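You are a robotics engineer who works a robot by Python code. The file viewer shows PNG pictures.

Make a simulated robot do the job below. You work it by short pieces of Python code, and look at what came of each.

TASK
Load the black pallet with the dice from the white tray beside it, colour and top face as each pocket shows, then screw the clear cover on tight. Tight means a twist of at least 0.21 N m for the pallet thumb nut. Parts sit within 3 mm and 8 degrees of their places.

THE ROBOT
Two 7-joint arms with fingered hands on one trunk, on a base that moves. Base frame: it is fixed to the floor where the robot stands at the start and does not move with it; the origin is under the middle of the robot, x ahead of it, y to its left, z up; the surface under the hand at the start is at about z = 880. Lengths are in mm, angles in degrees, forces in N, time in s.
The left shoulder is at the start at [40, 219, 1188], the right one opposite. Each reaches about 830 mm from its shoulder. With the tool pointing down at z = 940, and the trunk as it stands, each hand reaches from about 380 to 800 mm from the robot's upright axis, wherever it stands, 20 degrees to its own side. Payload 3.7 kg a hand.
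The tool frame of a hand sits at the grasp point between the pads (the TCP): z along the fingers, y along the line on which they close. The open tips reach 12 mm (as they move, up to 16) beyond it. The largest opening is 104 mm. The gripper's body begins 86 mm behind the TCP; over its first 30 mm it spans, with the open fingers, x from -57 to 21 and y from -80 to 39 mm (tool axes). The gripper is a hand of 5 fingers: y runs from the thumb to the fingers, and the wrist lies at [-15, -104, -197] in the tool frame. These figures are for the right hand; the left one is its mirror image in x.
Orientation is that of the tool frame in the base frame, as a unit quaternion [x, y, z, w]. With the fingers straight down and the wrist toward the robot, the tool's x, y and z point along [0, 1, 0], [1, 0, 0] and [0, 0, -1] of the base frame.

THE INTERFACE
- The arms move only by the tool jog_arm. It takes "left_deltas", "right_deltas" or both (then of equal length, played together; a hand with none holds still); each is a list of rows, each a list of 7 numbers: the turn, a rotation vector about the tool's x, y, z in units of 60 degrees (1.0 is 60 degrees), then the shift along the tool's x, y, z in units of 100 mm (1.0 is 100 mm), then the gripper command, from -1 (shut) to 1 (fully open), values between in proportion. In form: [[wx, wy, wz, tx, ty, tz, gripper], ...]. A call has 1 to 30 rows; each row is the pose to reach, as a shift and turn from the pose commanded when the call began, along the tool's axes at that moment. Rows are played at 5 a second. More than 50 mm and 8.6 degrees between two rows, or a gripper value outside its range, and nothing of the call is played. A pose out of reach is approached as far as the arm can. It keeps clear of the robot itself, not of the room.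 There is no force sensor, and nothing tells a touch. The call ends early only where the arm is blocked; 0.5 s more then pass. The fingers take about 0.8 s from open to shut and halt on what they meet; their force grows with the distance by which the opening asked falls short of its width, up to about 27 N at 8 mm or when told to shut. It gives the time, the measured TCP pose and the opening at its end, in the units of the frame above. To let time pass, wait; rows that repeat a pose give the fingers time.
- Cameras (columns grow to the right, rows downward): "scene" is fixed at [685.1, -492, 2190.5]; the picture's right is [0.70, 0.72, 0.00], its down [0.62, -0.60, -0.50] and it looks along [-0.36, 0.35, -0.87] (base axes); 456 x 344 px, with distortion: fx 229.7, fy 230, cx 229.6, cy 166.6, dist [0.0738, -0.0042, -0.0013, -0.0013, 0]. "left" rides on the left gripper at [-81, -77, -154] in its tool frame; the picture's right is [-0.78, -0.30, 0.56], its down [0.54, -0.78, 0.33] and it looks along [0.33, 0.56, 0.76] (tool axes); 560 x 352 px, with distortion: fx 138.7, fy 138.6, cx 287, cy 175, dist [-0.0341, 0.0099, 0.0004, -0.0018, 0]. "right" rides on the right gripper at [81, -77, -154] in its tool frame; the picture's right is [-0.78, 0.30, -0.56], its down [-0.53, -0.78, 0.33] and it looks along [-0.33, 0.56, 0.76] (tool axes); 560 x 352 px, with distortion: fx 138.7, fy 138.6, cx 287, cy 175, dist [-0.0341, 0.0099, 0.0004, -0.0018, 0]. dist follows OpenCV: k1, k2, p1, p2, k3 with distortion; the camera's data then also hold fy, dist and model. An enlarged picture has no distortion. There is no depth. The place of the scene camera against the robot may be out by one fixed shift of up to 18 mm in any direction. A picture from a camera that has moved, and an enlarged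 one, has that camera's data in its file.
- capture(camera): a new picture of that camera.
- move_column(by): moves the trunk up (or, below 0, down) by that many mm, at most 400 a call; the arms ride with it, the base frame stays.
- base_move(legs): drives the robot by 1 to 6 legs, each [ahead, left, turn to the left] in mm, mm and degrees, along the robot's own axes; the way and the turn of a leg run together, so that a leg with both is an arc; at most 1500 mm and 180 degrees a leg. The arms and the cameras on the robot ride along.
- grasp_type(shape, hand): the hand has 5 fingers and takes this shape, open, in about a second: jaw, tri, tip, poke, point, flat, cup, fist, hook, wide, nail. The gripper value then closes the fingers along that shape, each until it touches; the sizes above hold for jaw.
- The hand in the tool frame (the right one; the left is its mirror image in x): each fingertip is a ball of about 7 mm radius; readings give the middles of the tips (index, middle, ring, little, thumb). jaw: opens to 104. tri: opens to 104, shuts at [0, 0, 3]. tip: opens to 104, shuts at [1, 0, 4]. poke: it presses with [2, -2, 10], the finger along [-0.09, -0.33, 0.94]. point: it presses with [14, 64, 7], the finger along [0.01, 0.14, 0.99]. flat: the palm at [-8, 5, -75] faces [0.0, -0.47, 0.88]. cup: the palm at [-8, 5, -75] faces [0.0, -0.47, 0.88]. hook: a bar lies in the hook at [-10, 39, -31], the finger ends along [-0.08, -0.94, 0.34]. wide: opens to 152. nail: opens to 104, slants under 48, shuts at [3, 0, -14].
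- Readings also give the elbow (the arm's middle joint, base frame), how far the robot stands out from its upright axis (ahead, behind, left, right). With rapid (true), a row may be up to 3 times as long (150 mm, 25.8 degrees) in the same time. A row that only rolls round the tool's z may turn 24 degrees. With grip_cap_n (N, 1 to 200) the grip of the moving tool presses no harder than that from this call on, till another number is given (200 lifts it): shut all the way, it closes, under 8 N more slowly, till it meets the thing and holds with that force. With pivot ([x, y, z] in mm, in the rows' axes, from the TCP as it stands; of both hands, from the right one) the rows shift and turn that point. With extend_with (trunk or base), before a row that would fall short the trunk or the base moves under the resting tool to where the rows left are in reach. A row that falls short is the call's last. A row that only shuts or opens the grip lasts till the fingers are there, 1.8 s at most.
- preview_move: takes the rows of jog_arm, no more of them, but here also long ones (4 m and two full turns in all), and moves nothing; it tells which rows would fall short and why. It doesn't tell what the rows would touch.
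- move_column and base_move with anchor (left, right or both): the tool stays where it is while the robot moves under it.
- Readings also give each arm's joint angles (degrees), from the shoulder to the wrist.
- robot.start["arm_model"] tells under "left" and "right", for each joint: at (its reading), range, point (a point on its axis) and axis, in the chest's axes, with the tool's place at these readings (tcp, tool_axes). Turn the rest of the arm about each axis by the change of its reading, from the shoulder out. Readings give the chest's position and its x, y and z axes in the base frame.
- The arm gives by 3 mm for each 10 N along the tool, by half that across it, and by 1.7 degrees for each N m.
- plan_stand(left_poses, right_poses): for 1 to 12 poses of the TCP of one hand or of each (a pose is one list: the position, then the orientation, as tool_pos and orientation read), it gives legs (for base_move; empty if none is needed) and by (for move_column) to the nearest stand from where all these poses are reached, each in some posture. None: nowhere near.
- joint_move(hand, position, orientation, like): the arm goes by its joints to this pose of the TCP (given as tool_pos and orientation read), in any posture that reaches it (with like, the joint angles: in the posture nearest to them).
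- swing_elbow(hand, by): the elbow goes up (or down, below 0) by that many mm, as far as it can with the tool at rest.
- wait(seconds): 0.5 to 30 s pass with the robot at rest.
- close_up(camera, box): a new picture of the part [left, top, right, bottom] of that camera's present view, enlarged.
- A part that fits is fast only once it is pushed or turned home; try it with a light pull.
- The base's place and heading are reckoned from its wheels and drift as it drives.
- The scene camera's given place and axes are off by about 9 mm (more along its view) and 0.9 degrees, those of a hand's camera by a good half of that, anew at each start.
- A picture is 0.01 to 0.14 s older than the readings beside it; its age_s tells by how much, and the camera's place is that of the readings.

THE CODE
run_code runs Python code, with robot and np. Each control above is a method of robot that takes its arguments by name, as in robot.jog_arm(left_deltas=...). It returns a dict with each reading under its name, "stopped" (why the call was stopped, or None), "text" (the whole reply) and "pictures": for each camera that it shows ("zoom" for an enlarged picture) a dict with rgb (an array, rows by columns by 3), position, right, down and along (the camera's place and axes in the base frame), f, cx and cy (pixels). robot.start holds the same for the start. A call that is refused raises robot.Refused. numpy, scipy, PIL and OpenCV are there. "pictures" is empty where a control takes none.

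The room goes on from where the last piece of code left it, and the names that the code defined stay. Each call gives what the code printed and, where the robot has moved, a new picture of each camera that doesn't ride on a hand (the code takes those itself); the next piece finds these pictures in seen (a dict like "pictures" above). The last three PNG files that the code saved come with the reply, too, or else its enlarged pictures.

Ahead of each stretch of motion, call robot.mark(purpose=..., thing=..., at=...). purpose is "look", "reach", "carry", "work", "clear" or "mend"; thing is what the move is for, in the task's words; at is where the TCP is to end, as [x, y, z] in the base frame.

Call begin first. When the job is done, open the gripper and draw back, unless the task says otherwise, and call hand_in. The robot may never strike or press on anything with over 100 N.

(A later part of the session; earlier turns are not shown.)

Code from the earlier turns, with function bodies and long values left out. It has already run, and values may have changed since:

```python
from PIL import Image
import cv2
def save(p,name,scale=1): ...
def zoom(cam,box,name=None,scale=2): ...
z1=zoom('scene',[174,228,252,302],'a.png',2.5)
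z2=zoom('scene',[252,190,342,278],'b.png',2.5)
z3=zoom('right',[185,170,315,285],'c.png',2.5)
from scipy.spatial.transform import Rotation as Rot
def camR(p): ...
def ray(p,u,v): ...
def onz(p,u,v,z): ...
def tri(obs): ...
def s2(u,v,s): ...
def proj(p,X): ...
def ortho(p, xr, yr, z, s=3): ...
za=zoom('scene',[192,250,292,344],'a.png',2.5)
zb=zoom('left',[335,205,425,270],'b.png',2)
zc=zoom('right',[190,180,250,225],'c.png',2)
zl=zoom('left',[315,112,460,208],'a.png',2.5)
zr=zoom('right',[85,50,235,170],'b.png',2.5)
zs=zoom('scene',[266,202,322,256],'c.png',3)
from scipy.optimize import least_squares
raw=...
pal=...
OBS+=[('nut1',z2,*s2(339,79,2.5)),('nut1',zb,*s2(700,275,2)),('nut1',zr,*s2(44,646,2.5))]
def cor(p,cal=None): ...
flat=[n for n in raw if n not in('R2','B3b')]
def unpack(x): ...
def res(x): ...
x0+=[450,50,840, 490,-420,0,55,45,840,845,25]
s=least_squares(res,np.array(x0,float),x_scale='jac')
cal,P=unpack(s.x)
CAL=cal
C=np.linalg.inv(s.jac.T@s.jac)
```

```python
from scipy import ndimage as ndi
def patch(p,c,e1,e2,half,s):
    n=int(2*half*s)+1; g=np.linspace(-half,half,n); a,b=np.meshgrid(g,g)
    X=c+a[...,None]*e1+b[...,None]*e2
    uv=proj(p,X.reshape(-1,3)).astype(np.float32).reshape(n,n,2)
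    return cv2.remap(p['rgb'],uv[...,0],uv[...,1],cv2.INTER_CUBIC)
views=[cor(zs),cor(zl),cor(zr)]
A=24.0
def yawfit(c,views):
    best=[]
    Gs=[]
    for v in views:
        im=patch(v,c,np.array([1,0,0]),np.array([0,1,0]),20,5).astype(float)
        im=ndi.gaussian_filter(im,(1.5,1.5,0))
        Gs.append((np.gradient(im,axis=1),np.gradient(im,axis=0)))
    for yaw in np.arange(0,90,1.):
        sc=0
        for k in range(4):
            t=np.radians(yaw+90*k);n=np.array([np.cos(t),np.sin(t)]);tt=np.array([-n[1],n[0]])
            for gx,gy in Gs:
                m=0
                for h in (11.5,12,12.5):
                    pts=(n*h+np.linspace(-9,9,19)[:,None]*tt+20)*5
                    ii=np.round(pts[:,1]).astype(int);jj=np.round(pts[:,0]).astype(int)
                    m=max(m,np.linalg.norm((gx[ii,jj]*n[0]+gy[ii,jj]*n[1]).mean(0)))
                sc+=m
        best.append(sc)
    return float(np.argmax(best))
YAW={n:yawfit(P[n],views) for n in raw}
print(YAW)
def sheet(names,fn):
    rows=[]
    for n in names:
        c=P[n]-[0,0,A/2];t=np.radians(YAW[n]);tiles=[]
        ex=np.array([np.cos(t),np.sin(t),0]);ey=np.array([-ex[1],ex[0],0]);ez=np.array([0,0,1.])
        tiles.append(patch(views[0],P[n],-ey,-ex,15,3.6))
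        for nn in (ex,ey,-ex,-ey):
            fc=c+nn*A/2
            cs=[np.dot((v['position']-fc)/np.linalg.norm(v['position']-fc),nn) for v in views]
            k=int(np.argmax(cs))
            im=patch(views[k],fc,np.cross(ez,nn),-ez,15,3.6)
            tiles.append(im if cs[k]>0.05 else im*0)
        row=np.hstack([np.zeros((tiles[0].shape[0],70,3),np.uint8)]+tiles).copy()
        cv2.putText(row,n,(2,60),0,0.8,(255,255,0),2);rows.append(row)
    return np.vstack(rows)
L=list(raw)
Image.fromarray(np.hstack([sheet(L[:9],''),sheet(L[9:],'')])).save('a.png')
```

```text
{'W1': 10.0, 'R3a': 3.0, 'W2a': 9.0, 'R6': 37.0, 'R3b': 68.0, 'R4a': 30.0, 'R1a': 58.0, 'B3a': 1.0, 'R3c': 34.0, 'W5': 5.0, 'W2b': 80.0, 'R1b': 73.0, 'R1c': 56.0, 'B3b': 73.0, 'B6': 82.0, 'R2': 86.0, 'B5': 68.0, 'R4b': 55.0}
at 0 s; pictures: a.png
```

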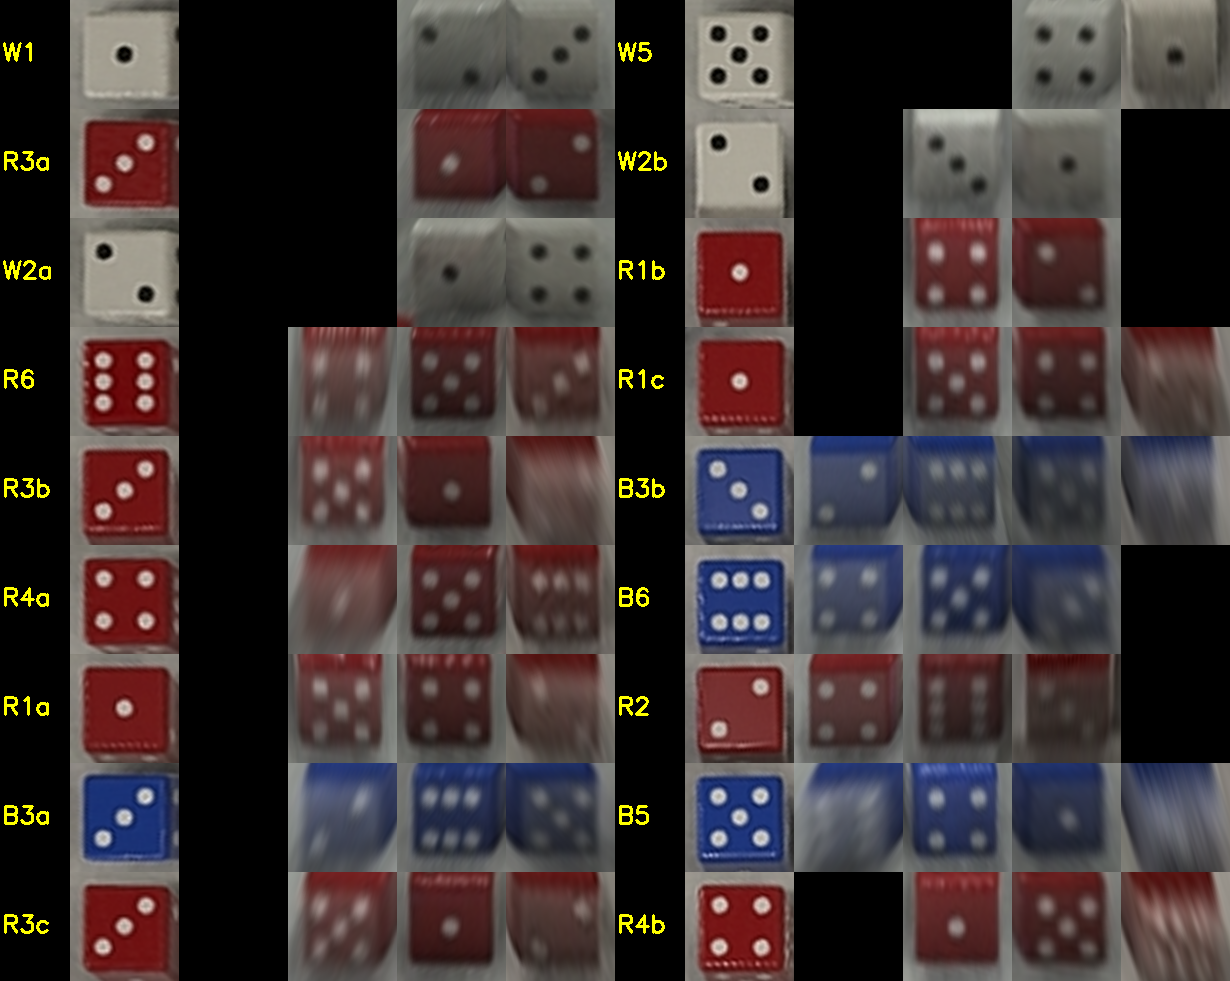

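```python
SIDE={'W1':(5,4),'R3a':(6,5),'W2a':(6,3),'R6':(2,4),'R3b':(6,5),'R4a':(2,1),'R1a':(3,5),'B3a':(1,2),'R3c':(6,5),'W5':(3,6),'W2b':(6,3),'R1b':(5,4),'R1c':(3,5),'B3b':(2,6),'B6':(4,5),'R2':(4,6),'B5':(6,4),'R4b':(2,1)}
def zoom(cam,box,name=None,scale=2):
    r=robot.close_up(camera=cam,box=box); p=r['pictures']['zoom']; p['cam']=cam
    if name: save(p,name,scale)
    return p
zw=zoom('scene',[160,160,360,344])
def grid(im,xr,yr,s,step=100):
    im=im.copy()
    for x in range(int(np.ceil(xr[0]/step))*step,int(xr[1])+1,step):
        i=int((xr[1]-x)*s);cv2.line(im,(0,i),(12,i),(255,255,0),1);cv2.putText(im,str(x),(14,i+4),0,.4,(255,255,0),1)
        for y in range(int(np.ceil(yr[0]/step))*step,int(yr[1])+1,step):
            j=int((yr[1]-y)*s);cv2.drawMarker(im,(j,i),(255,255,0),0,6)
    for y in range(int(np.ceil(yr[0]/step))*step,int(yr[1])+1,step):
        j=int((yr[1]-y)*s);cv2.putText(im,str(y),(j-12,12),0,.4,(255,255,0),1)
    return im
xr,yr=(200,1000),(-800,350)
Image.fromarray(grid(ortho(cor(zw),xr,yr,877,1.2),xr,yr,1.2)).save('a.png')
zoom('scene',[0,0,300,230],'b.png',2.5)
zoom('scene',[180,30,456,240],'c.png',2.5)
```

```text
at 0 s; pictures: a.png, b.png, c.png
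```

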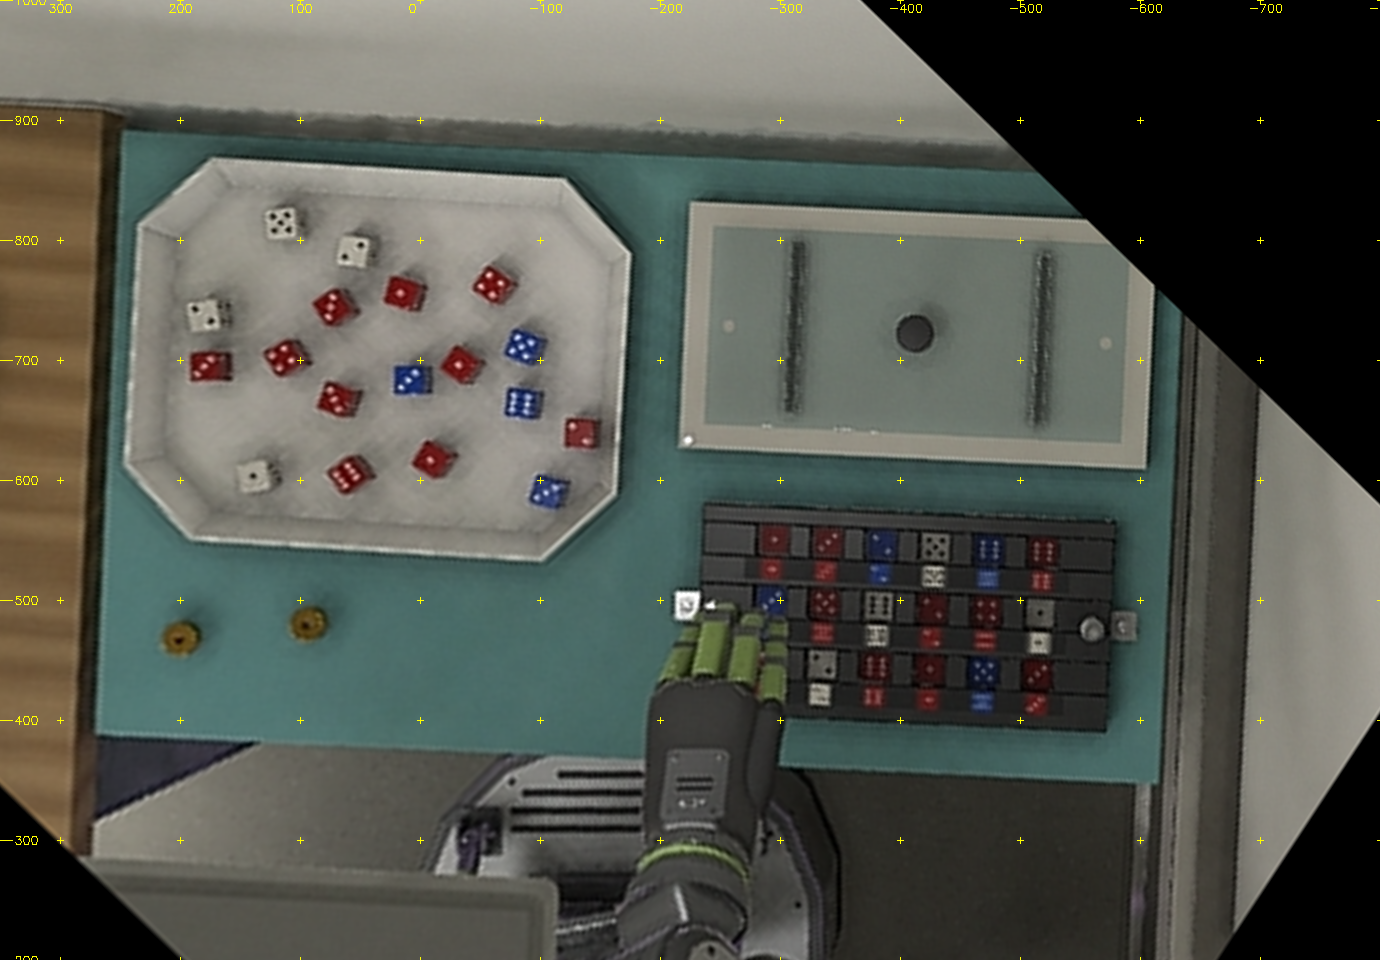

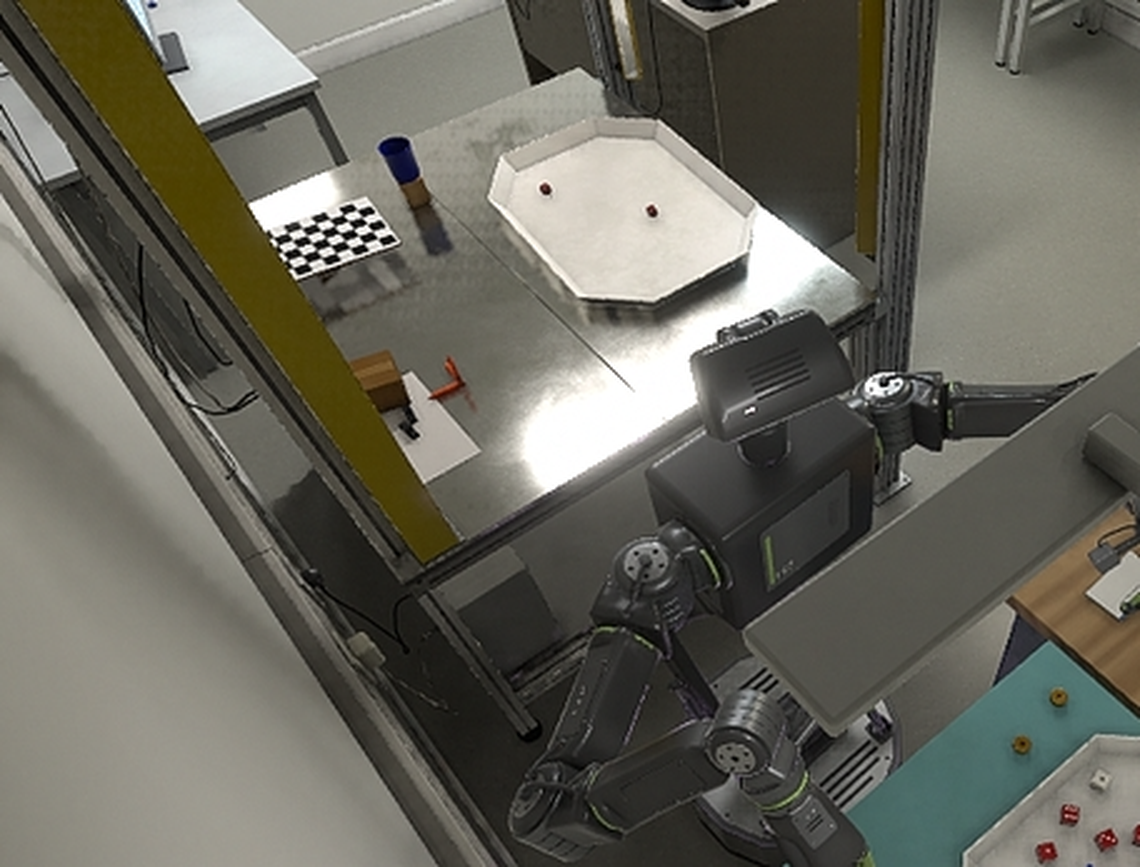

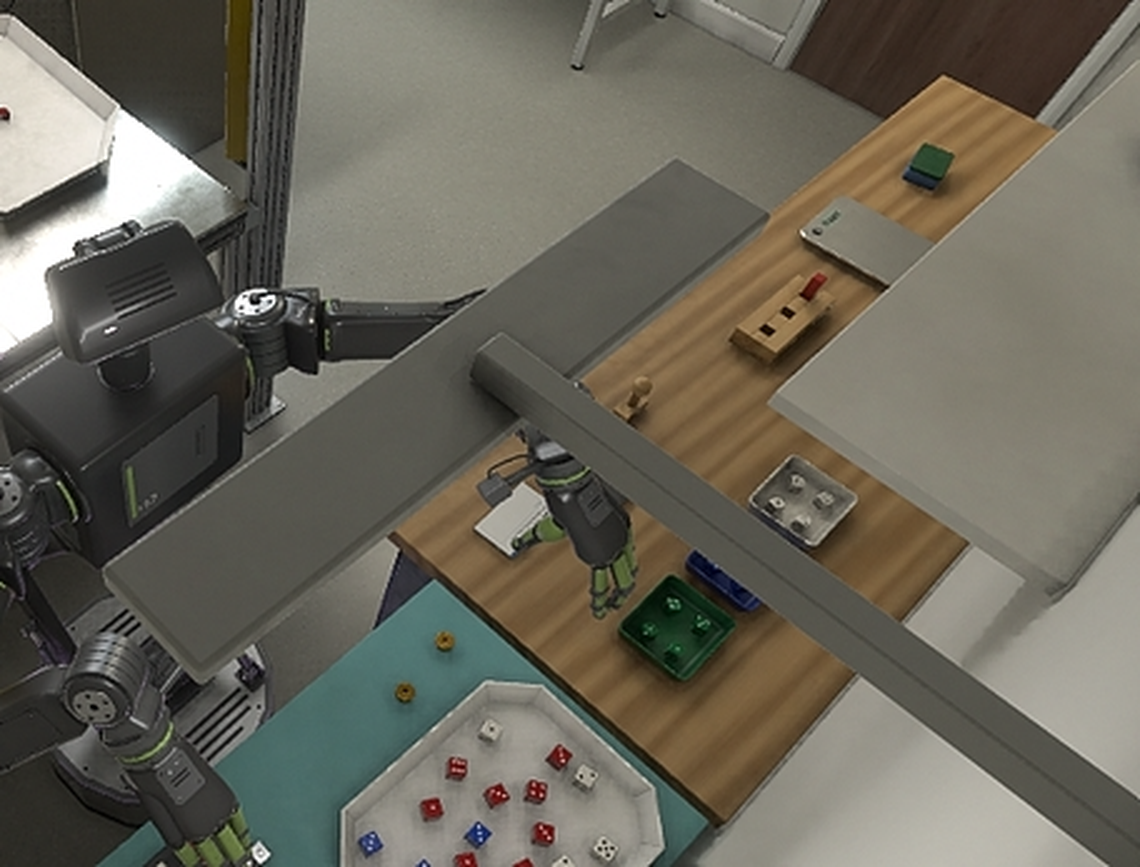

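```python
AM=robot.start['arm_model']
def fk(side,q):
    m=AM[side];R=np.eye(3);t=np.zeros(3);pts=[];axs=[]
    for i in range(7):
        a=np.array(m['axis'][i]);a=a/np.linalg.norm(a);p=np.array(m['point'][i])
        pts.append(R@p+t);axs.append(R@a)
        Ri=Rot.from_rotvec(a*np.radians(q[i]-m['at'][i])).as_matrix()
        t=R@(p-Ri@p)+t;R=R@Ri
    return R@np.array(m['tcp'])+t,R@np.array(m['tool_axes']).T,np.array(pts),np.array(axs)
R0=np.array([[0,1,0],[1,0,0],[0,0,-1.]]).T
def ori(yaw=0,tilt=0,pitch=0):
    # yaw about base z; tilt about the pinch axis (+: tool +x side goes down); pitch about tool x
    return Rot.from_euler('z',yaw,degrees=True).as_matrix()@R0@Rot.from_euler('x',pitch,degrees=True).as_matrix()@Rot.from_euler('y',-tilt,degrees=True).as_matrix()
print(ori(0,30)[:,0])
def quat(R): return Rot.from_matrix(R).as_quat().tolist()
poses=[[812,105,895]+quat(ori(5)),[737,168,895]+quat(ori(9)),[695,168,895]+quat(ori(3)),[451,-291,900]+quat(ori(-3)),[440,-513,900]+quat(ori(-3)),[475,-560,925]+quat(ori(-3)),[720,-410,925]+quat(ori(-3)),[470,200,890]+quat(ori(45))]
print(robot.plan_stand(right_poses=poses))
print(robot.plan_stand(right_poses=poses[:7]))
print(robot.preview_move(right_deltas=[[0,0,0,1,1,1,1]]))
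zoom('left',[0,40,200,230],'a.png',2)
zoom('right',[230,130,430,352],'b.png',2)
zoom('scene',[60,130,240,344],'c.png',2.5)
```

```text
[ 0.    0.87 -0.5 ]
{'stopped': None, 'text': 'legs: [[150.0, 75.0, 0.0], [0.0, 0.0, 30.0]]\nby: 0.0', 'legs': [[150.0, 75.0, 0.0], [0.0, 0.0, 30.0]], 'by': 0.0, 'pictures': {}}
{'stopped': None, 'text': 'legs: [[150.0, 75.0, 0.0], [0.0, 0.0, 30.0]]\nby: 0.0', 'legs': [[150.0, 75.0, 0.0], [0.0, 0.0, 30.0]], 'by': 0.0, 'pictures': {}}
{'stopped': None, 'text': 'every row is in reach\nright fingertips at the last pose, as now bent (base frame): [[626.0, -191.0, 1089.0], [627.0, -208.0, 1088.0], [627.0, -225.0, 1092.0], [625.0, -240.0, 1111.0], [509.0, -197.0, 1090.0]]', 'every row is in reach': '', 'right fingertips at the last pose, as now bent (base frame)': [[626.0, -191.0, 1089.0], [627.0, -208.0, 1088.0], [627.0, -225.0, 1092.0], [625.0, -240.0, 1111.0], [509.0, -197.0, 1090.0]], 'pictures': {}}
at 0 s; pictures: scene, a.png, b.png, c.png
```

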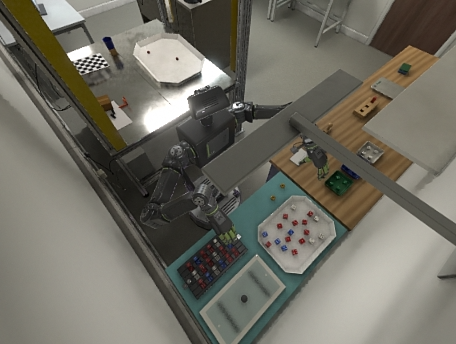

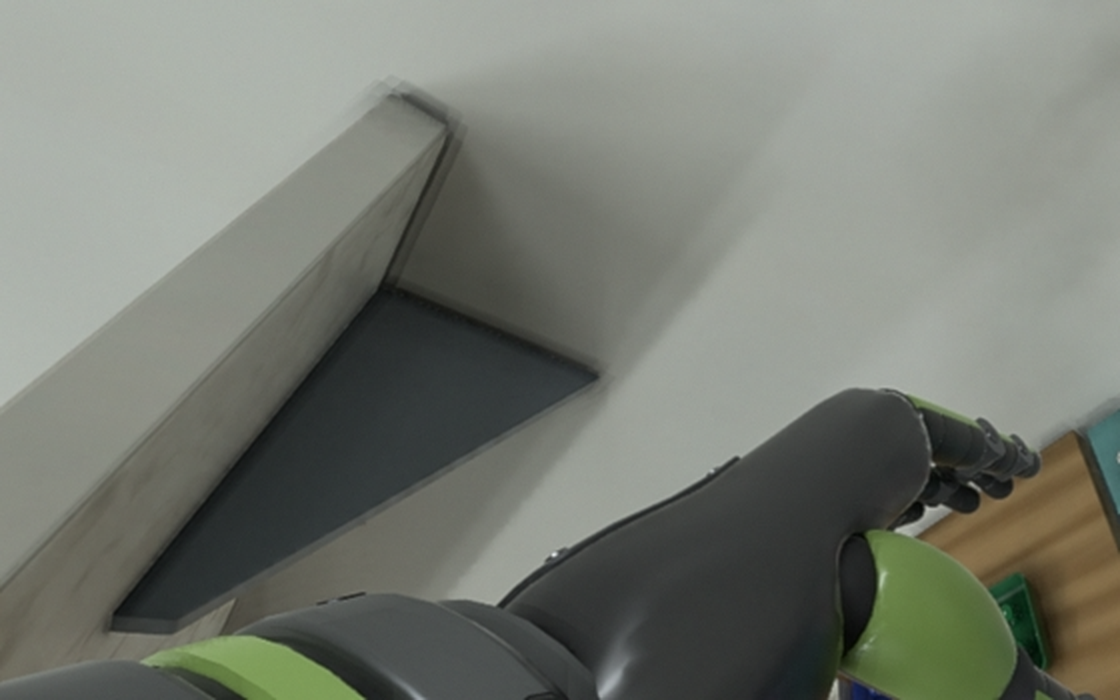

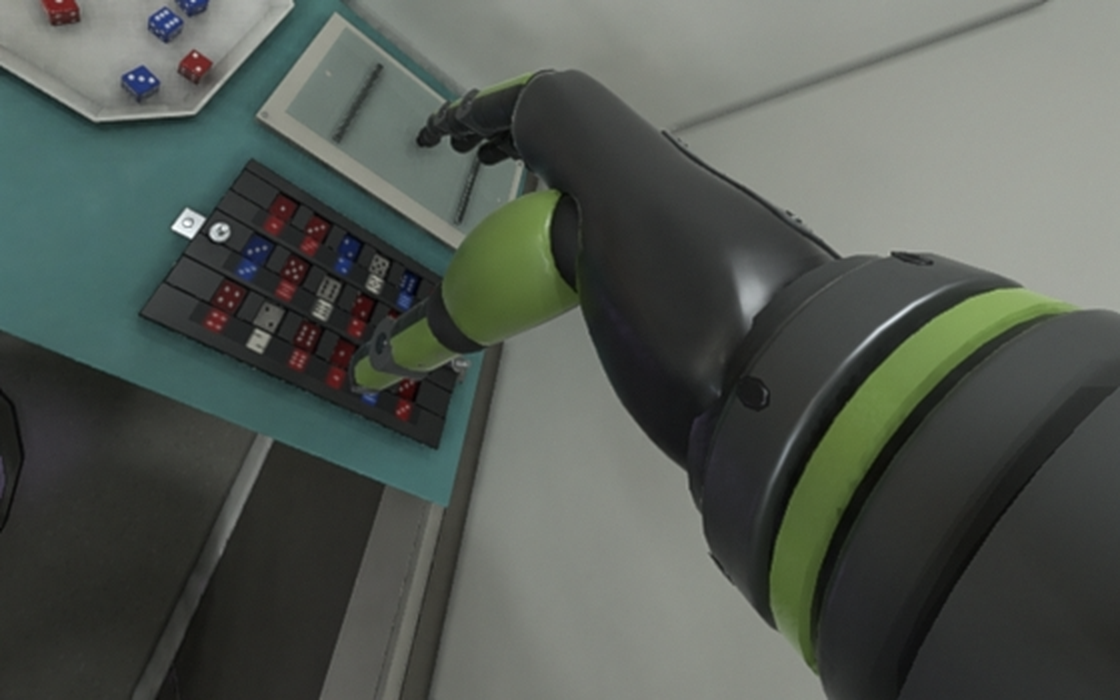

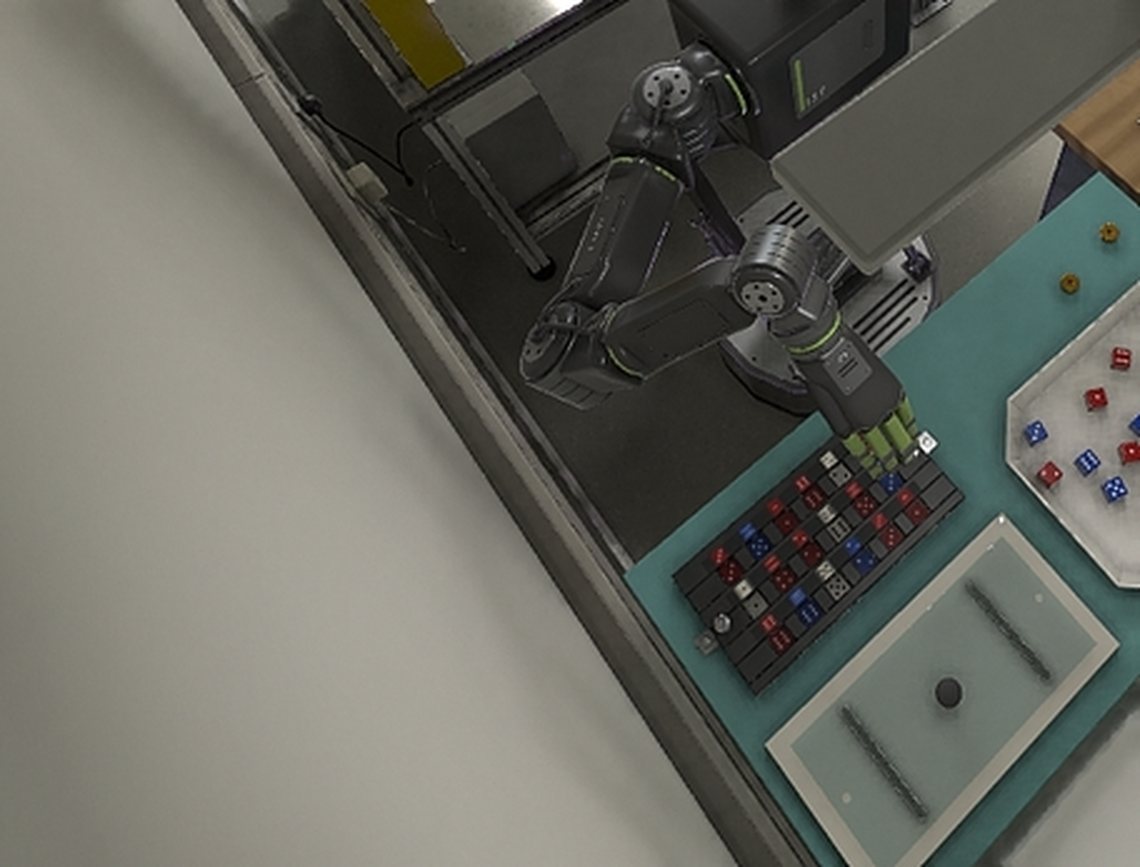

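```python
q1=cor(zoom('left',[0,40,200,230]));q2=cor(zoom('right',[230,130,430,352]));q3=cor(zoom('scene',[60,130,240,344]));q4=cor(zoom('scene',[180,30,456,240]))
print('shelf wall corner',tri([(q1,*s2(445,125,2)),(q4,*s2(1052,592,2.5))]))
print('shelf front corner at z',[onz(q4,*s2(770,403,2.5),z) for z in (1400,1450)])
print('bracket tip on x=905', [ (lambda o,d:o+d*(905-o[0])/d[0])(*ray(q1,*s2(*uv,2))) for uv in [(598,375),(385,290),(445,125)]])
print('floor/wall right cam',onz(q2,*s2(257,437,2),0),onz(q2,*s2(115,699,2),0))
print('floor/wall scene',onz(q3,*s2(628,548,2.5),0),onz(q3,*s2(470,350,2.5),0))
print('table corner', tri([(q2,*s2(447,504,2)),(q3,*s2(626,572,2.5))]))
print('wood corner',tri([(q4,*s2(388,533,2.5)),(q3,*s2(1056,127,2.5))]))
pl=robot.capture(camera='left')['pictures']['left'];pl['cam']='left';pl=cor(pl)
print('wood far corner',tri([(q4,*s2(720,822,2.5)),(pl,*s2(584,315,2))]))
print('wood near corner',[onz(q4,*s2(388,533,2.5),z) for z in (880,900,920)])
print('blue', onz(q4,*s2(376,626,2.5),0),onz(q4,*s2(376,626,2.5),100))
print('base front', onz(q4,*s2(270,700,2.5),150))
# wall corner line seen by the right camera
o,d=ray(q2,*s2(680,128,2));print(o+d*(870-o[0])/d[0]);o,d=ray(q2,*s2(1040,5,2));print(o+d*(870-o[0])/d[0])
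```

```text
shelf wall corner (array([ 912.75,  368.62, 1404.64]), [np.float64(3.264016379471858), np.float64(3.2640163794717396)])
shelf front corner at z [array([ 612.  ,  388.98, 1400.  ]), array([ 616.06,  333.83, 1450.  ])]
bracket tip on x=905 [array([ 905.  ,  492.25, 1284.91]), array([ 905.  ,  494.15, 1396.28]), array([ 905.  ,  360.93, 1401.68])]
floor/wall right cam [ 282.61 -670.08    0.  ] [-178.21 -617.18    0.  ]
floor/wall scene [  91.66 -660.14    0.  ] [-518.04 -666.74    0.  ]
table corner (array([ 349.11, -608.42,  878.9 ]), [np.float64(1.9331323268952552), np.float64(1.9331323268952587)])
wood corner (array([ 676.31, -485.62, 2192.89]), [np.float64(3.129446159337254e-11), np.float64(3.142199697493704e-11)])
wood far corner (array([904.97, 268.18, 864.84]), [np.float64(2.133948265812214), np.float64(2.1339482658119913)])
wood near corner [array([284.91, 280.3 , 880.  ]), array([290.87, 268.63, 900.  ]), array([296.83, 256.97, 920.  ])]
blue [182.89 563.34   0.  ] [205.39 515.51 100.  ]
base front [174.18 180.17 150.  ]
[ 870.   -714.41 1093.09]
[ 870.   -718.49 1412.39]
at 0 s; pictures: 025_zoom.png, 026_zoom.png, 027_zoom.png
```

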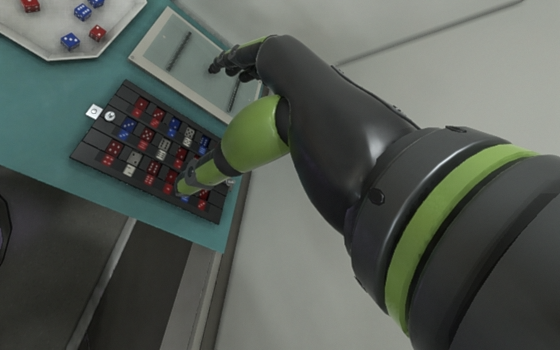

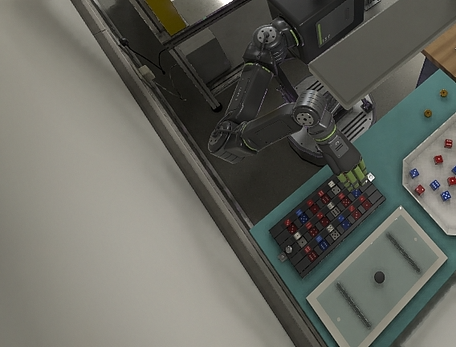

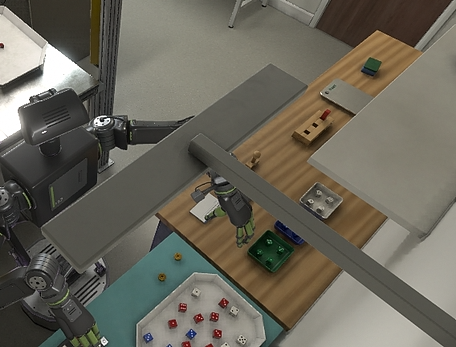

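```python
def ik(side,pos,R,q0,chest,Rc,elbow_pref=None,iters=60):
    rng=np.array(AM[side]['range']);q=np.array(q0,float)
    pt=Rc.T@(np.array(pos)-chest);Rt=Rc.T@R
    mid=rng.mean(1);half=(rng[:,1]-rng[:,0])/2
    for it in range(iters):
        p,Rr,pts,axs=fk(side,q)
        e=np.r_[(pt-p)/300,Rot.from_matrix(Rt@Rr.T).as_rotvec()]
        J=np.vstack([np.cross(axs,p-pts).T/300,axs.T])
        Jp=J.T@np.linalg.inv(J@J.T+1e-4*np.eye(6))
        u=(q-mid)/half
        g=-0.3*u**5 if it<iters-8 else 0*u
        dq=Jp@e+(np.eye(7)-Jp@J)@g
        dq*=min(1,0.3/np.abs(dq).max()) if np.abs(dq).max()>0 else 1
        q=np.clip(q+np.degrees(dq),rng[:,0]+1,rng[:,1]-1)
    p,Rr,pts,axs=fk(side,q)
    return q,np.linalg.norm(pt-p)+5*np.degrees(Rot.from_matrix(Rt@Rr.T).magnitude()),(Rc@pts.T).T+chest
qr=robot.start['right_joint angles']
T={'W5':([812,105,895],5),'W2a':([737,168,895],9),'W2b':([790,46,895],-10),'R3a':([695,168,895],3),'B3b':([592,-112,895],-17),'A0':([451,-291,900],-3),'A0up':([451,-291,960],-3),'A5':([440,-513,900],-3),'C0':([552,-296,900],-3),'C5':([542,-518,900],-3),'stud':([475,-560,925],-3),'stud-70':([475,-560,925],-70),'studL':([502,-250,925],20),'studL-60':([502,-250,925],-60),'knob':([720,-410,925],-3),'nut2':([470,200,890],60)}
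for st in [(150,75,30,1188),(150,40,20,1188),(170,30,15,1220),(170,40,25,1220)]:
    Rc=Rot.from_euler('z',st[2],degrees=True).as_matrix();ch=np.array([st[0],st[1],st[3]])
    print(st,ch+Rc@[37,-218,0])
    for n,(p,y) in T.items():
        q,e,pts=ik('right',p,ori(y),qr,ch,Rc)
        print('  ',n,np.round(q),round(e,1),np.round(pts[3]))
```

```text
(150, 75, 30, 1188) [ 291.04  -95.29 1188.  ]
   W5 [  84.   49.  -99.   89. -131.   65. -101.] 0.0 [ 597. -181. 1163.]
   W2a [  86.   42. -103.   99. -134.   71.  -90.] 0.0 [ 605. -145. 1169.]
   W2b [  84.   56.  -99.   98. -134.   75.  -87.] 0.0 [ 584. -217. 1165.]
   R3a [  89.   40. -107.  106. -134.   79.  -76.] 0.0 [ 607. -132. 1179.]
   B3b [  30.   94.  -61.  143. -150.   83.  -67.] 34.4 [ 455. -368. 1198.]
   A0 [  65.  146. -121.  143. -157.   18. -118.] 96.7 [ 185. -379. 1287.]
   A0up [  51.  146. -108.  143. -142.   11. -121.] 125.9 [ 214. -364. 1341.]
   A5 [ 106.  146.  -96.  100.  -87.   62. -171.] 296.3 [ 179. -384. 1117.]
   C0 [  69.  138. -108.  134. -140.   28. -120.] 0.0 [ 223. -397. 1264.]
   C5 [ 109.  145. -100.   87.  -89.   57. -171.] 214.9 [ 189. -384. 1103.]
   stud [ 113.  146.  -88.   79.  -89.   72. -171.] 296.1 [ 188. -379. 1089.]
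   stud-70 [  42.  138. -108.  106. -128.   25.  -72.] 0.0 [ 268. -369. 1350.]
   studL [  50.  144. -103.  141. -135.    6. -138.] 0.0 [ 228. -366. 1343.]
   studL-60 [  23.  126.  -70.  143. -140.   74.  -28.] 159.3 [ 373. -358. 1349.]
   knob [  70.  116.  -94.   89.  -86.   31. -171.] 5.1 [ 341. -407. 1228.]
   nut2 [  73.   40.  -98.  137. -148.   74. -106.] 0.0 [ 597. -139. 1113.]
(150, 40, 20, 1188) [ 259.33 -152.2  1188.  ]
   W5 [  87.   26. -104.   72. -125.   60. -104.] 0.0 [ 576. -169. 1170.]
   W2a [  89.   21. -107.   83. -128.   66.  -93.] 0.0 [ 577. -138. 1178.]
   W2b [  88.   34. -106.   84. -128.   71.  -87.] 0.0 [ 572. -208. 1176.]
   R3a [  91.   19. -109.   91. -128.   74.  -80.] 0.0 [ 577. -129. 1188.]
   B3b [  73.   70.  -96.  139. -146.   93.  -70.] 0.0 [ 474. -383. 1149.]
   A0 [  76.  141. -117.  143. -153.   39. -120.] 109.9 [ 117. -433. 1235.]
   A0up [  60.  146.  -94.  143. -135.   32. -121.] 146.8 [ 119. -410. 1311.]
   A5 [  99.  146. -105.  108.  -87.   49. -171.] 192.0 [  93. -419. 1142.]
   C0 [  67.  118.  -99.  138. -145.   42. -109.] 0.0 [ 244. -467. 1236.]
   C5 [  96.  132. -108.   99.  -89.   42. -171.] 120.4 [ 162. -454. 1161.]
   stud [ 109.  142.  -99.   95.  -89.   61. -171.] 205.5 [ 121. -427. 1108.]
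   stud-70 [  44.  131.  -92.  115. -129.   42.  -72.] 0.0 [ 219. -435. 1328.]
   studL [  55.  126.  -91.  143. -137.   26. -131.] 35.2 [ 218. -452. 1286.]
   studL-60 [  28.   93.  -52.  143. -132.  106.  -38.] 95.6 [ 377. -448. 1198.]
   knob [  25.  104.  -52.   93.  -95.   28. -153.] 0.0 [ 352. -450. 1250.]
   nut2 [  81.   23. -103.  124. -142.   67. -106.] 0.0 [ 574. -149. 1140.]
(170, 30, 15, 1220) [ 262.16 -171.   1220.  ]
   W5 [  84.   17. -106.   68. -126.   58. -102.] 0.0 [ 578. -164. 1186.]
   W2a [  86.   11. -109.   77. -130.   64.  -91.] 0.0 [ 576. -133. 1192.]
   W2b [  86.   24. -108.   80. -130.   69.  -84.] 0.0 [ 577. -204. 1194.]
   R3a [  87.   10. -111.   85. -130.   72.  -78.] 0.0 [ 576. -125. 1201.]
   B3b [  76.   59. -106.  135. -150.   92.  -64.] 0.0 [ 498. -378. 1171.]
   A0 [  88.  134. -131.  143. -162.   45. -120.] 100.7 [ 120. -456. 1213.]
   A0up [  70.  140. -106.  143. -147.   40. -119.] 196.3 [ 108. -439. 1296.]
   A5 [  97.  145. -113.  110.  -89.   39. -171.] 174.8 [  75. -426. 1184.]
   C0 [  64.  107. -102.  137. -157.   45.  -99.] 0.0 [ 275. -488. 1250.]
   C5 [  87.  124. -112.  102.  -89.   28. -171.] 91.4 [ 177. -478. 1222.]
   stud [ 107.  139. -107.   98.  -89.   52. -171.] 197.1 [ 113. -442. 1147.]
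   stud-70 [  44.  124.  -92.  117. -138.   46.  -65.] 0.0 [ 223. -465. 1335.]
   studL [  66.  116. -103.  143. -147.   34. -127.] 39.7 [ 230. -484. 1266.]
   studL-60 [  65.   80.  -96.  143. -139.  110.  -34.] 71.2 [ 406. -453. 1189.]
   knob [  31.   95.  -54.   95. -109.   34. -146.] 0.0 [ 350. -477. 1235.]
   nut2 [  78.   14. -106.  118. -146.   65. -105.] 0.0 [ 571. -148. 1150.]
(170, 40, 25, 1220) [ 295.66 -141.94 1220.  ]
   W5 [  83.   35. -104.   82. -132.   62.  -96.] 0.0 [ 610. -179. 1186.]
   W2a [  85.   28. -108.   90. -134.   69.  -85.] 0.0 [ 612. -138. 1192.]
   W2b [  84.   42. -105.   92. -134.   73.  -80.] 0.0 [ 604. -215. 1190.]
   R3a [  88.   25. -111.   97. -133.   76.  -72.] 0.0 [ 613. -124. 1202.]
   B3b [  56.   75.  -90.  142. -155.   93.  -64.] 0.0 [ 500. -380. 1165.]
   A0 [  79.  146. -131.  143. -163.   32. -120.] 45.7 [ 148. -421. 1256.]
   A0up [  63.  146. -113.  143. -156.   27. -114.] 95.8 [ 170. -413. 1329.]
   A5 [  97.  146. -110.  108.  -85.   44. -171.] 254.4 [ 151. -423. 1184.]
   C0 [  83.  130. -120.  139. -153.   41. -114.] 0.0 [ 233. -454. 1234.]
   C5 [ 101.  142. -111.   98.  -89.   42. -171.] 166.0 [ 172. -430. 1166.]
   stud [ 110.  146.  -99.   93.  -88.   61. -171.] 264.1 [ 164. -417. 1131.]
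   stud-70 [  51.  135. -108.  115. -140.   38.  -66.] 0.0 [ 242. -428. 1348.]
   studL [  68.  135. -113.  143. -146.   24. -135.] 42.8 [ 214. -441. 1292.]
   studL-60 [  -6.  107.  -40.  143. -141.   92.  -19.] 153.1 [ 447. -411. 1300.]
   knob [   3.  116.  -58.   97. -112.    3. -122.] 0.0 [ 424. -406. 1344.]
   nut2 [  75.   25. -105.  127. -151.   71. -101.] 0.0 [ 603. -130. 1138.]
at 0 s; pictures: none, as the robot has not moved
```

```python
qf=np.array(qr)+[0,0,0,0,180,0,180];qf[5]*=-1
print(qf,fk('right',qf)[:2])
T['nut1']=([482,90,890],40);T['stud-100']=([475,-560,925],-100);T['studL60']=([502,-250,925],60);T['A5-93']=([440,-513,900],-93);T['A0-93']=([451,-291,900],-93);T['C0+87']=([552,-296,900],87)
for st in [(60,70,25,1188),(80,60,18,1188)]:
    Rc=Rot.from_euler('z',st[2],degrees=True).as_matrix();ch=np.array([st[0],st[1],st[3]])
    print(st,ch+Rc@[37,-218,0])
    for n,(p,y) in T.items():
        q,e,pts=ik('right',p,ori(y),qf,ch,Rc)
        print('  ',n,np.round(q),round(e,1),np.round(pts[3]))
```

```text
[  89.4   58.8  -47.7  108.1   74.7 -103.7   40.4] (array([ 463.87, -296.78,    6.37]), array([[ 0.,  1.,  0.],
       [ 1., -0., -0.],
       [-0.,  0., -1.]]))
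(60, 70, 25, 1188) [ 185.66 -111.94 1188.  ]
   W5 [ 70.  27. -64.  52.  40. -63.  46.] 0.0 [ 490. -114. 1096.]
   W2a [ 69.  28. -71.  70.  38. -71.  59.] 0.0 [ 488. -117. 1092.]
   W2b [ 68.  37. -69.  66.  38. -73.  66.] 0.0 [ 486. -167. 1099.]
   R3a [ 70.  30. -77.  81.  38. -78.  74.] 0.0 [ 490. -128. 1099.]
   B3b [ 49.  78. -65. 125.  37. -82.  94.] 0.0 [ 376. -363. 1142.]
   A0 [ 51. 129. -97. 137.  22. -27.  86.] 0.0 [ 165. -409. 1302.]
   A0up [ 60. 138. -89. 140.  56. -33.  55.] 0.0 [ 109. -400. 1299.]
   A5 [  89.  138. -107.   94.  106.  -37.  -26.] 0.0 [  79. -411. 1187.]
   C0 [ 45. 115. -81. 121.  44. -30.  71.] 0.0 [ 238. -415. 1272.]
   C5 [  94.  121. -108.   80.  103.  -40.  -20.] 0.0 [ 171. -429. 1172.]
   stud [ 104.  132. -101.   79.   98.  -55.  -30.] 0.0 [ 119. -419. 1137.]
   stud-70 [ 56. 124. -93.  97.  61. -48.  92.] 0.0 [ 181. -417. 1278.]
   studL [ 48. 123. -83. 129.  65. -19.  34.] 0.0 [ 200. -411. 1296.]
   studL-60 [ 36. 101. -58. 136.  51. -92. 130.] 0.0 [ 303. -405. 1230.]
   knob [ 49.  92. -65.  67.  95. -39.   3.] 0.0 [ 330. -395. 1190.]
   nut2 [ 59.  40. -75. 120.  42. -69.  44.] 0.0 [ 467. -188. 1061.]
   nut1 [ 52.  57. -71. 134.  34. -74.  61.] 0.0 [ 432. -281. 1079.]
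   stud-100 [ 47. 116. -84.  91.  70. -67. 115.] 0.0 [ 230. -415. 1274.]
   studL60 [ 82. 117. -99. 113. 118. -48. -54.] 0.0 [ 193. -430. 1203.]
   A5-93 [ 51. 121. -92. 107.  60. -65. 123.] 0.0 [ 201. -417. 1280.]
   A0-93 [ 33. 102. -62. 133.  63. -97. 158.] 0.0 [ 302. -405. 1234.]
   C0+87 [ 75. 100. -96.  83. 135. -68. -95.] 0.0 [ 286. -414. 1197.]
(80, 60, 18, 1188) [ 182.55 -135.9  1188.  ]
   W5 [ 72.  16. -67.  46.  40. -62.  46.] 0.0 [ 487. -110. 1100.]
   W2a [ 71.  17. -73.  64.  38. -70.  59.] 0.0 [ 485. -115. 1093.]
   W2b [ 70.  26. -71.  62.  37. -73.  66.] 0.0 [ 486. -166. 1097.]
   R3a [ 72.  19. -79.  76.  37. -78.  74.] 0.0 [ 487. -127. 1098.]
   B3b [ 58.  67. -74. 124.  36. -87.  93.] 0.0 [ 387. -370. 1121.]
   A0 [ 47. 121. -89. 140.  23. -34.  85.] 0.0 [ 170. -438. 1288.]
   A0up [ 59. 128. -83. 143.  52. -39.  60.] 0.0 [ 116. -432. 1283.]
   A5 [  82.  131. -106.  100.  105.  -31.  -21.] 0.0 [  78. -436. 1210.]
   C0 [ 42. 107. -72. 123.  44. -37.  69.] 0.0 [ 236. -444. 1248.]
   C5 [  76.  113. -101.   86.  108.  -31.  -16.] 0.0 [ 176. -453. 1210.]
   stud [  96.  125. -103.   85.  103.  -47.  -26.] 0.0 [ 108. -445. 1167.]
   stud-70 [ 52. 118. -85. 102.  58. -53.  95.] 0.0 [ 173. -443. 1271.]
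   studL [ 45. 114. -74. 132.  59. -26.  39.] 0.0 [ 201. -442. 1273.]
   studL-60 [  52.   87.  -68.  136.   48. -104.  127.] 0.0 [ 311. -427. 1174.]
   knob [ 49.  83. -56.  71.  82. -46.  10.] 0.0 [ 324. -420. 1163.]
   nut2 [ 62.  29. -79. 116.  42. -70.  44.] 0.0 [ 467. -188. 1057.]
   nut1 [ 58.  46. -78. 131.  34. -76.  61.] 0.0 [ 439. -280. 1068.]
   stud-100 [ 42. 111. -73.  96.  66. -73. 117.] 0.0 [ 221. -443. 1262.]
   studL60 [ 70. 108. -89. 116. 117. -43. -51.] 0.0 [ 205. -452. 1218.]
   A5-93 [ 48. 115. -84. 111.  58. -71. 125.] 0.0 [ 195. -444. 1268.]
   A0-93 [  45.   89.  -67.  133.   60. -109.  157.] 0.0 [ 302. -431. 1178.]
   C0+87 [ 53.  93. -73.  87. 133. -66. -90.] 0.0 [ 286. -437. 1192.]
at 0 s; pictures: none, as the robot has not moved
```

```python
P0={k:v.copy() for k,v in P.items()}
robot.mark(purpose='reach',thing='dice in the white tray',at=[615,3,1190])
st=robot.base_move(legs=[[78,57,25]])
print(st['text'])
```

```text
time: 2.2
left_tool_pos: [495.0, 478.5, 1203.6]
left_orientation: [0.543, 0.84, -0.001, -0.001]
left_finger_gap: 103.8
left_shape: jaw
left_fingertips: [[-5.9, 58.0, 3.5], [10.7, 59.0, 4.2], [27.9, 59.6, -0.1], [43.0, 56.7, -19.4], [-0.2, -59.5, 2.1]]
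left_joint angles: [103.1, 38.5, -68.2, 88.6, 71.3, -95.6, 45.7]
left_elbow: [162.9, 560.5, 1252.9]
right_tool_pos: [613.6, -4.4, 1190.7]
right_orientation: [0.543, 0.84, -0.001, 0.0]
right_finger_gap: 103.4
right_shape: jaw
right_fingertips: [[5.7, 58.8, 3.0], [-11.1, 59.3, 3.6], [-28.3, 58.7, -0.5], [-43.3, 56.6, -19.6], [0.5, -59.7, 1.9]]
right_joint angles: [89.3, 58.8, -47.7, 108.0, -105.3, 103.7, -139.6]
right_elbow: [459.8, -277.3, 1201.0]
trunk travel left (down, up): [-425.0, 46.0]
robot x, y, heading: [63.5, 70.8, 24.2]
stands out: [636.0, 325.0, 478.0, 561.0]
chest position: [67.6, 74.9, 1188.0]
chest axes: [[0.9118, 0.4105, -0.0027], [-0.4106, 0.9118, 0.0003], [0.0026, 0.0009, 1.0]]
at 2 s; pictures: scene
```

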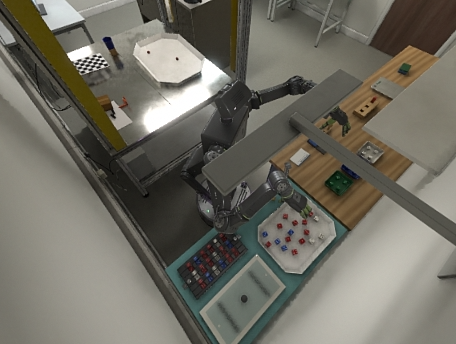

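```python
st=robot.grasp_type(shape='tip',hand='right')
print(st['text'])
def cap(cam,name=None,scale=2):
    p=robot.capture(camera=cam)['pictures'][cam];p['cam']=cam
    if name: save(p,name,scale)
    return p
cap('right','a.png',2.5)
zoom('scene',[265,165,335,235],'b.png',2.5)
cap('left','c.png',2)
```

```text
time: 3.1
left_tool_pos: [494.9, 478.1, 1204.0]
left_orientation: [0.543, 0.84, -0.001, -0.001]
left_finger_gap: 103.8
left_shape: jaw
left_fingertips: [[-5.9, 58.0, 3.5], [10.7, 59.0, 4.2], [27.9, 59.6, -0.1], [43.0, 56.7, -19.4], [-0.2, -59.5, 2.1]]
left_joint angles: [103.1, 38.5, -68.2, 88.6, 71.3, -95.6, 45.7]
left_elbow: [164.0, 558.2, 1251.5]
right_tool_pos: [614.2, -5.3, 1190.4]
right_orientation: [0.543, 0.84, 0.0, -0.001]
right_finger_gap: 97.8
right_shape: tip
right_fingertips: [[0.3, 57.6, 2.2], [-8.9, -2.3, -42.6], [-25.8, -7.6, -50.7], [-37.0, -9.7, -55.0], [0.5, -59.7, 1.9]]
right_joint angles: [89.3, 58.8, -47.7, 108.0, -105.3, 103.7, -139.6]
right_elbow: [459.8, -277.3, 1201.0]
trunk travel left (down, up): [-425.0, 46.0]
robot x, y, heading: [63.6, 70.8, 24.2]
stands out: [635.0, 326.0, 478.0, 561.0]
chest position: [67.4, 74.4, 1188.0]
chest axes: [[0.9119, 0.4105, -0.0024], [-0.4105, 0.9119, 0.0006], [0.0024, 0.0004, 1.0]]
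at 5 s; pictures: scene, a.png, b.png, c.png
```

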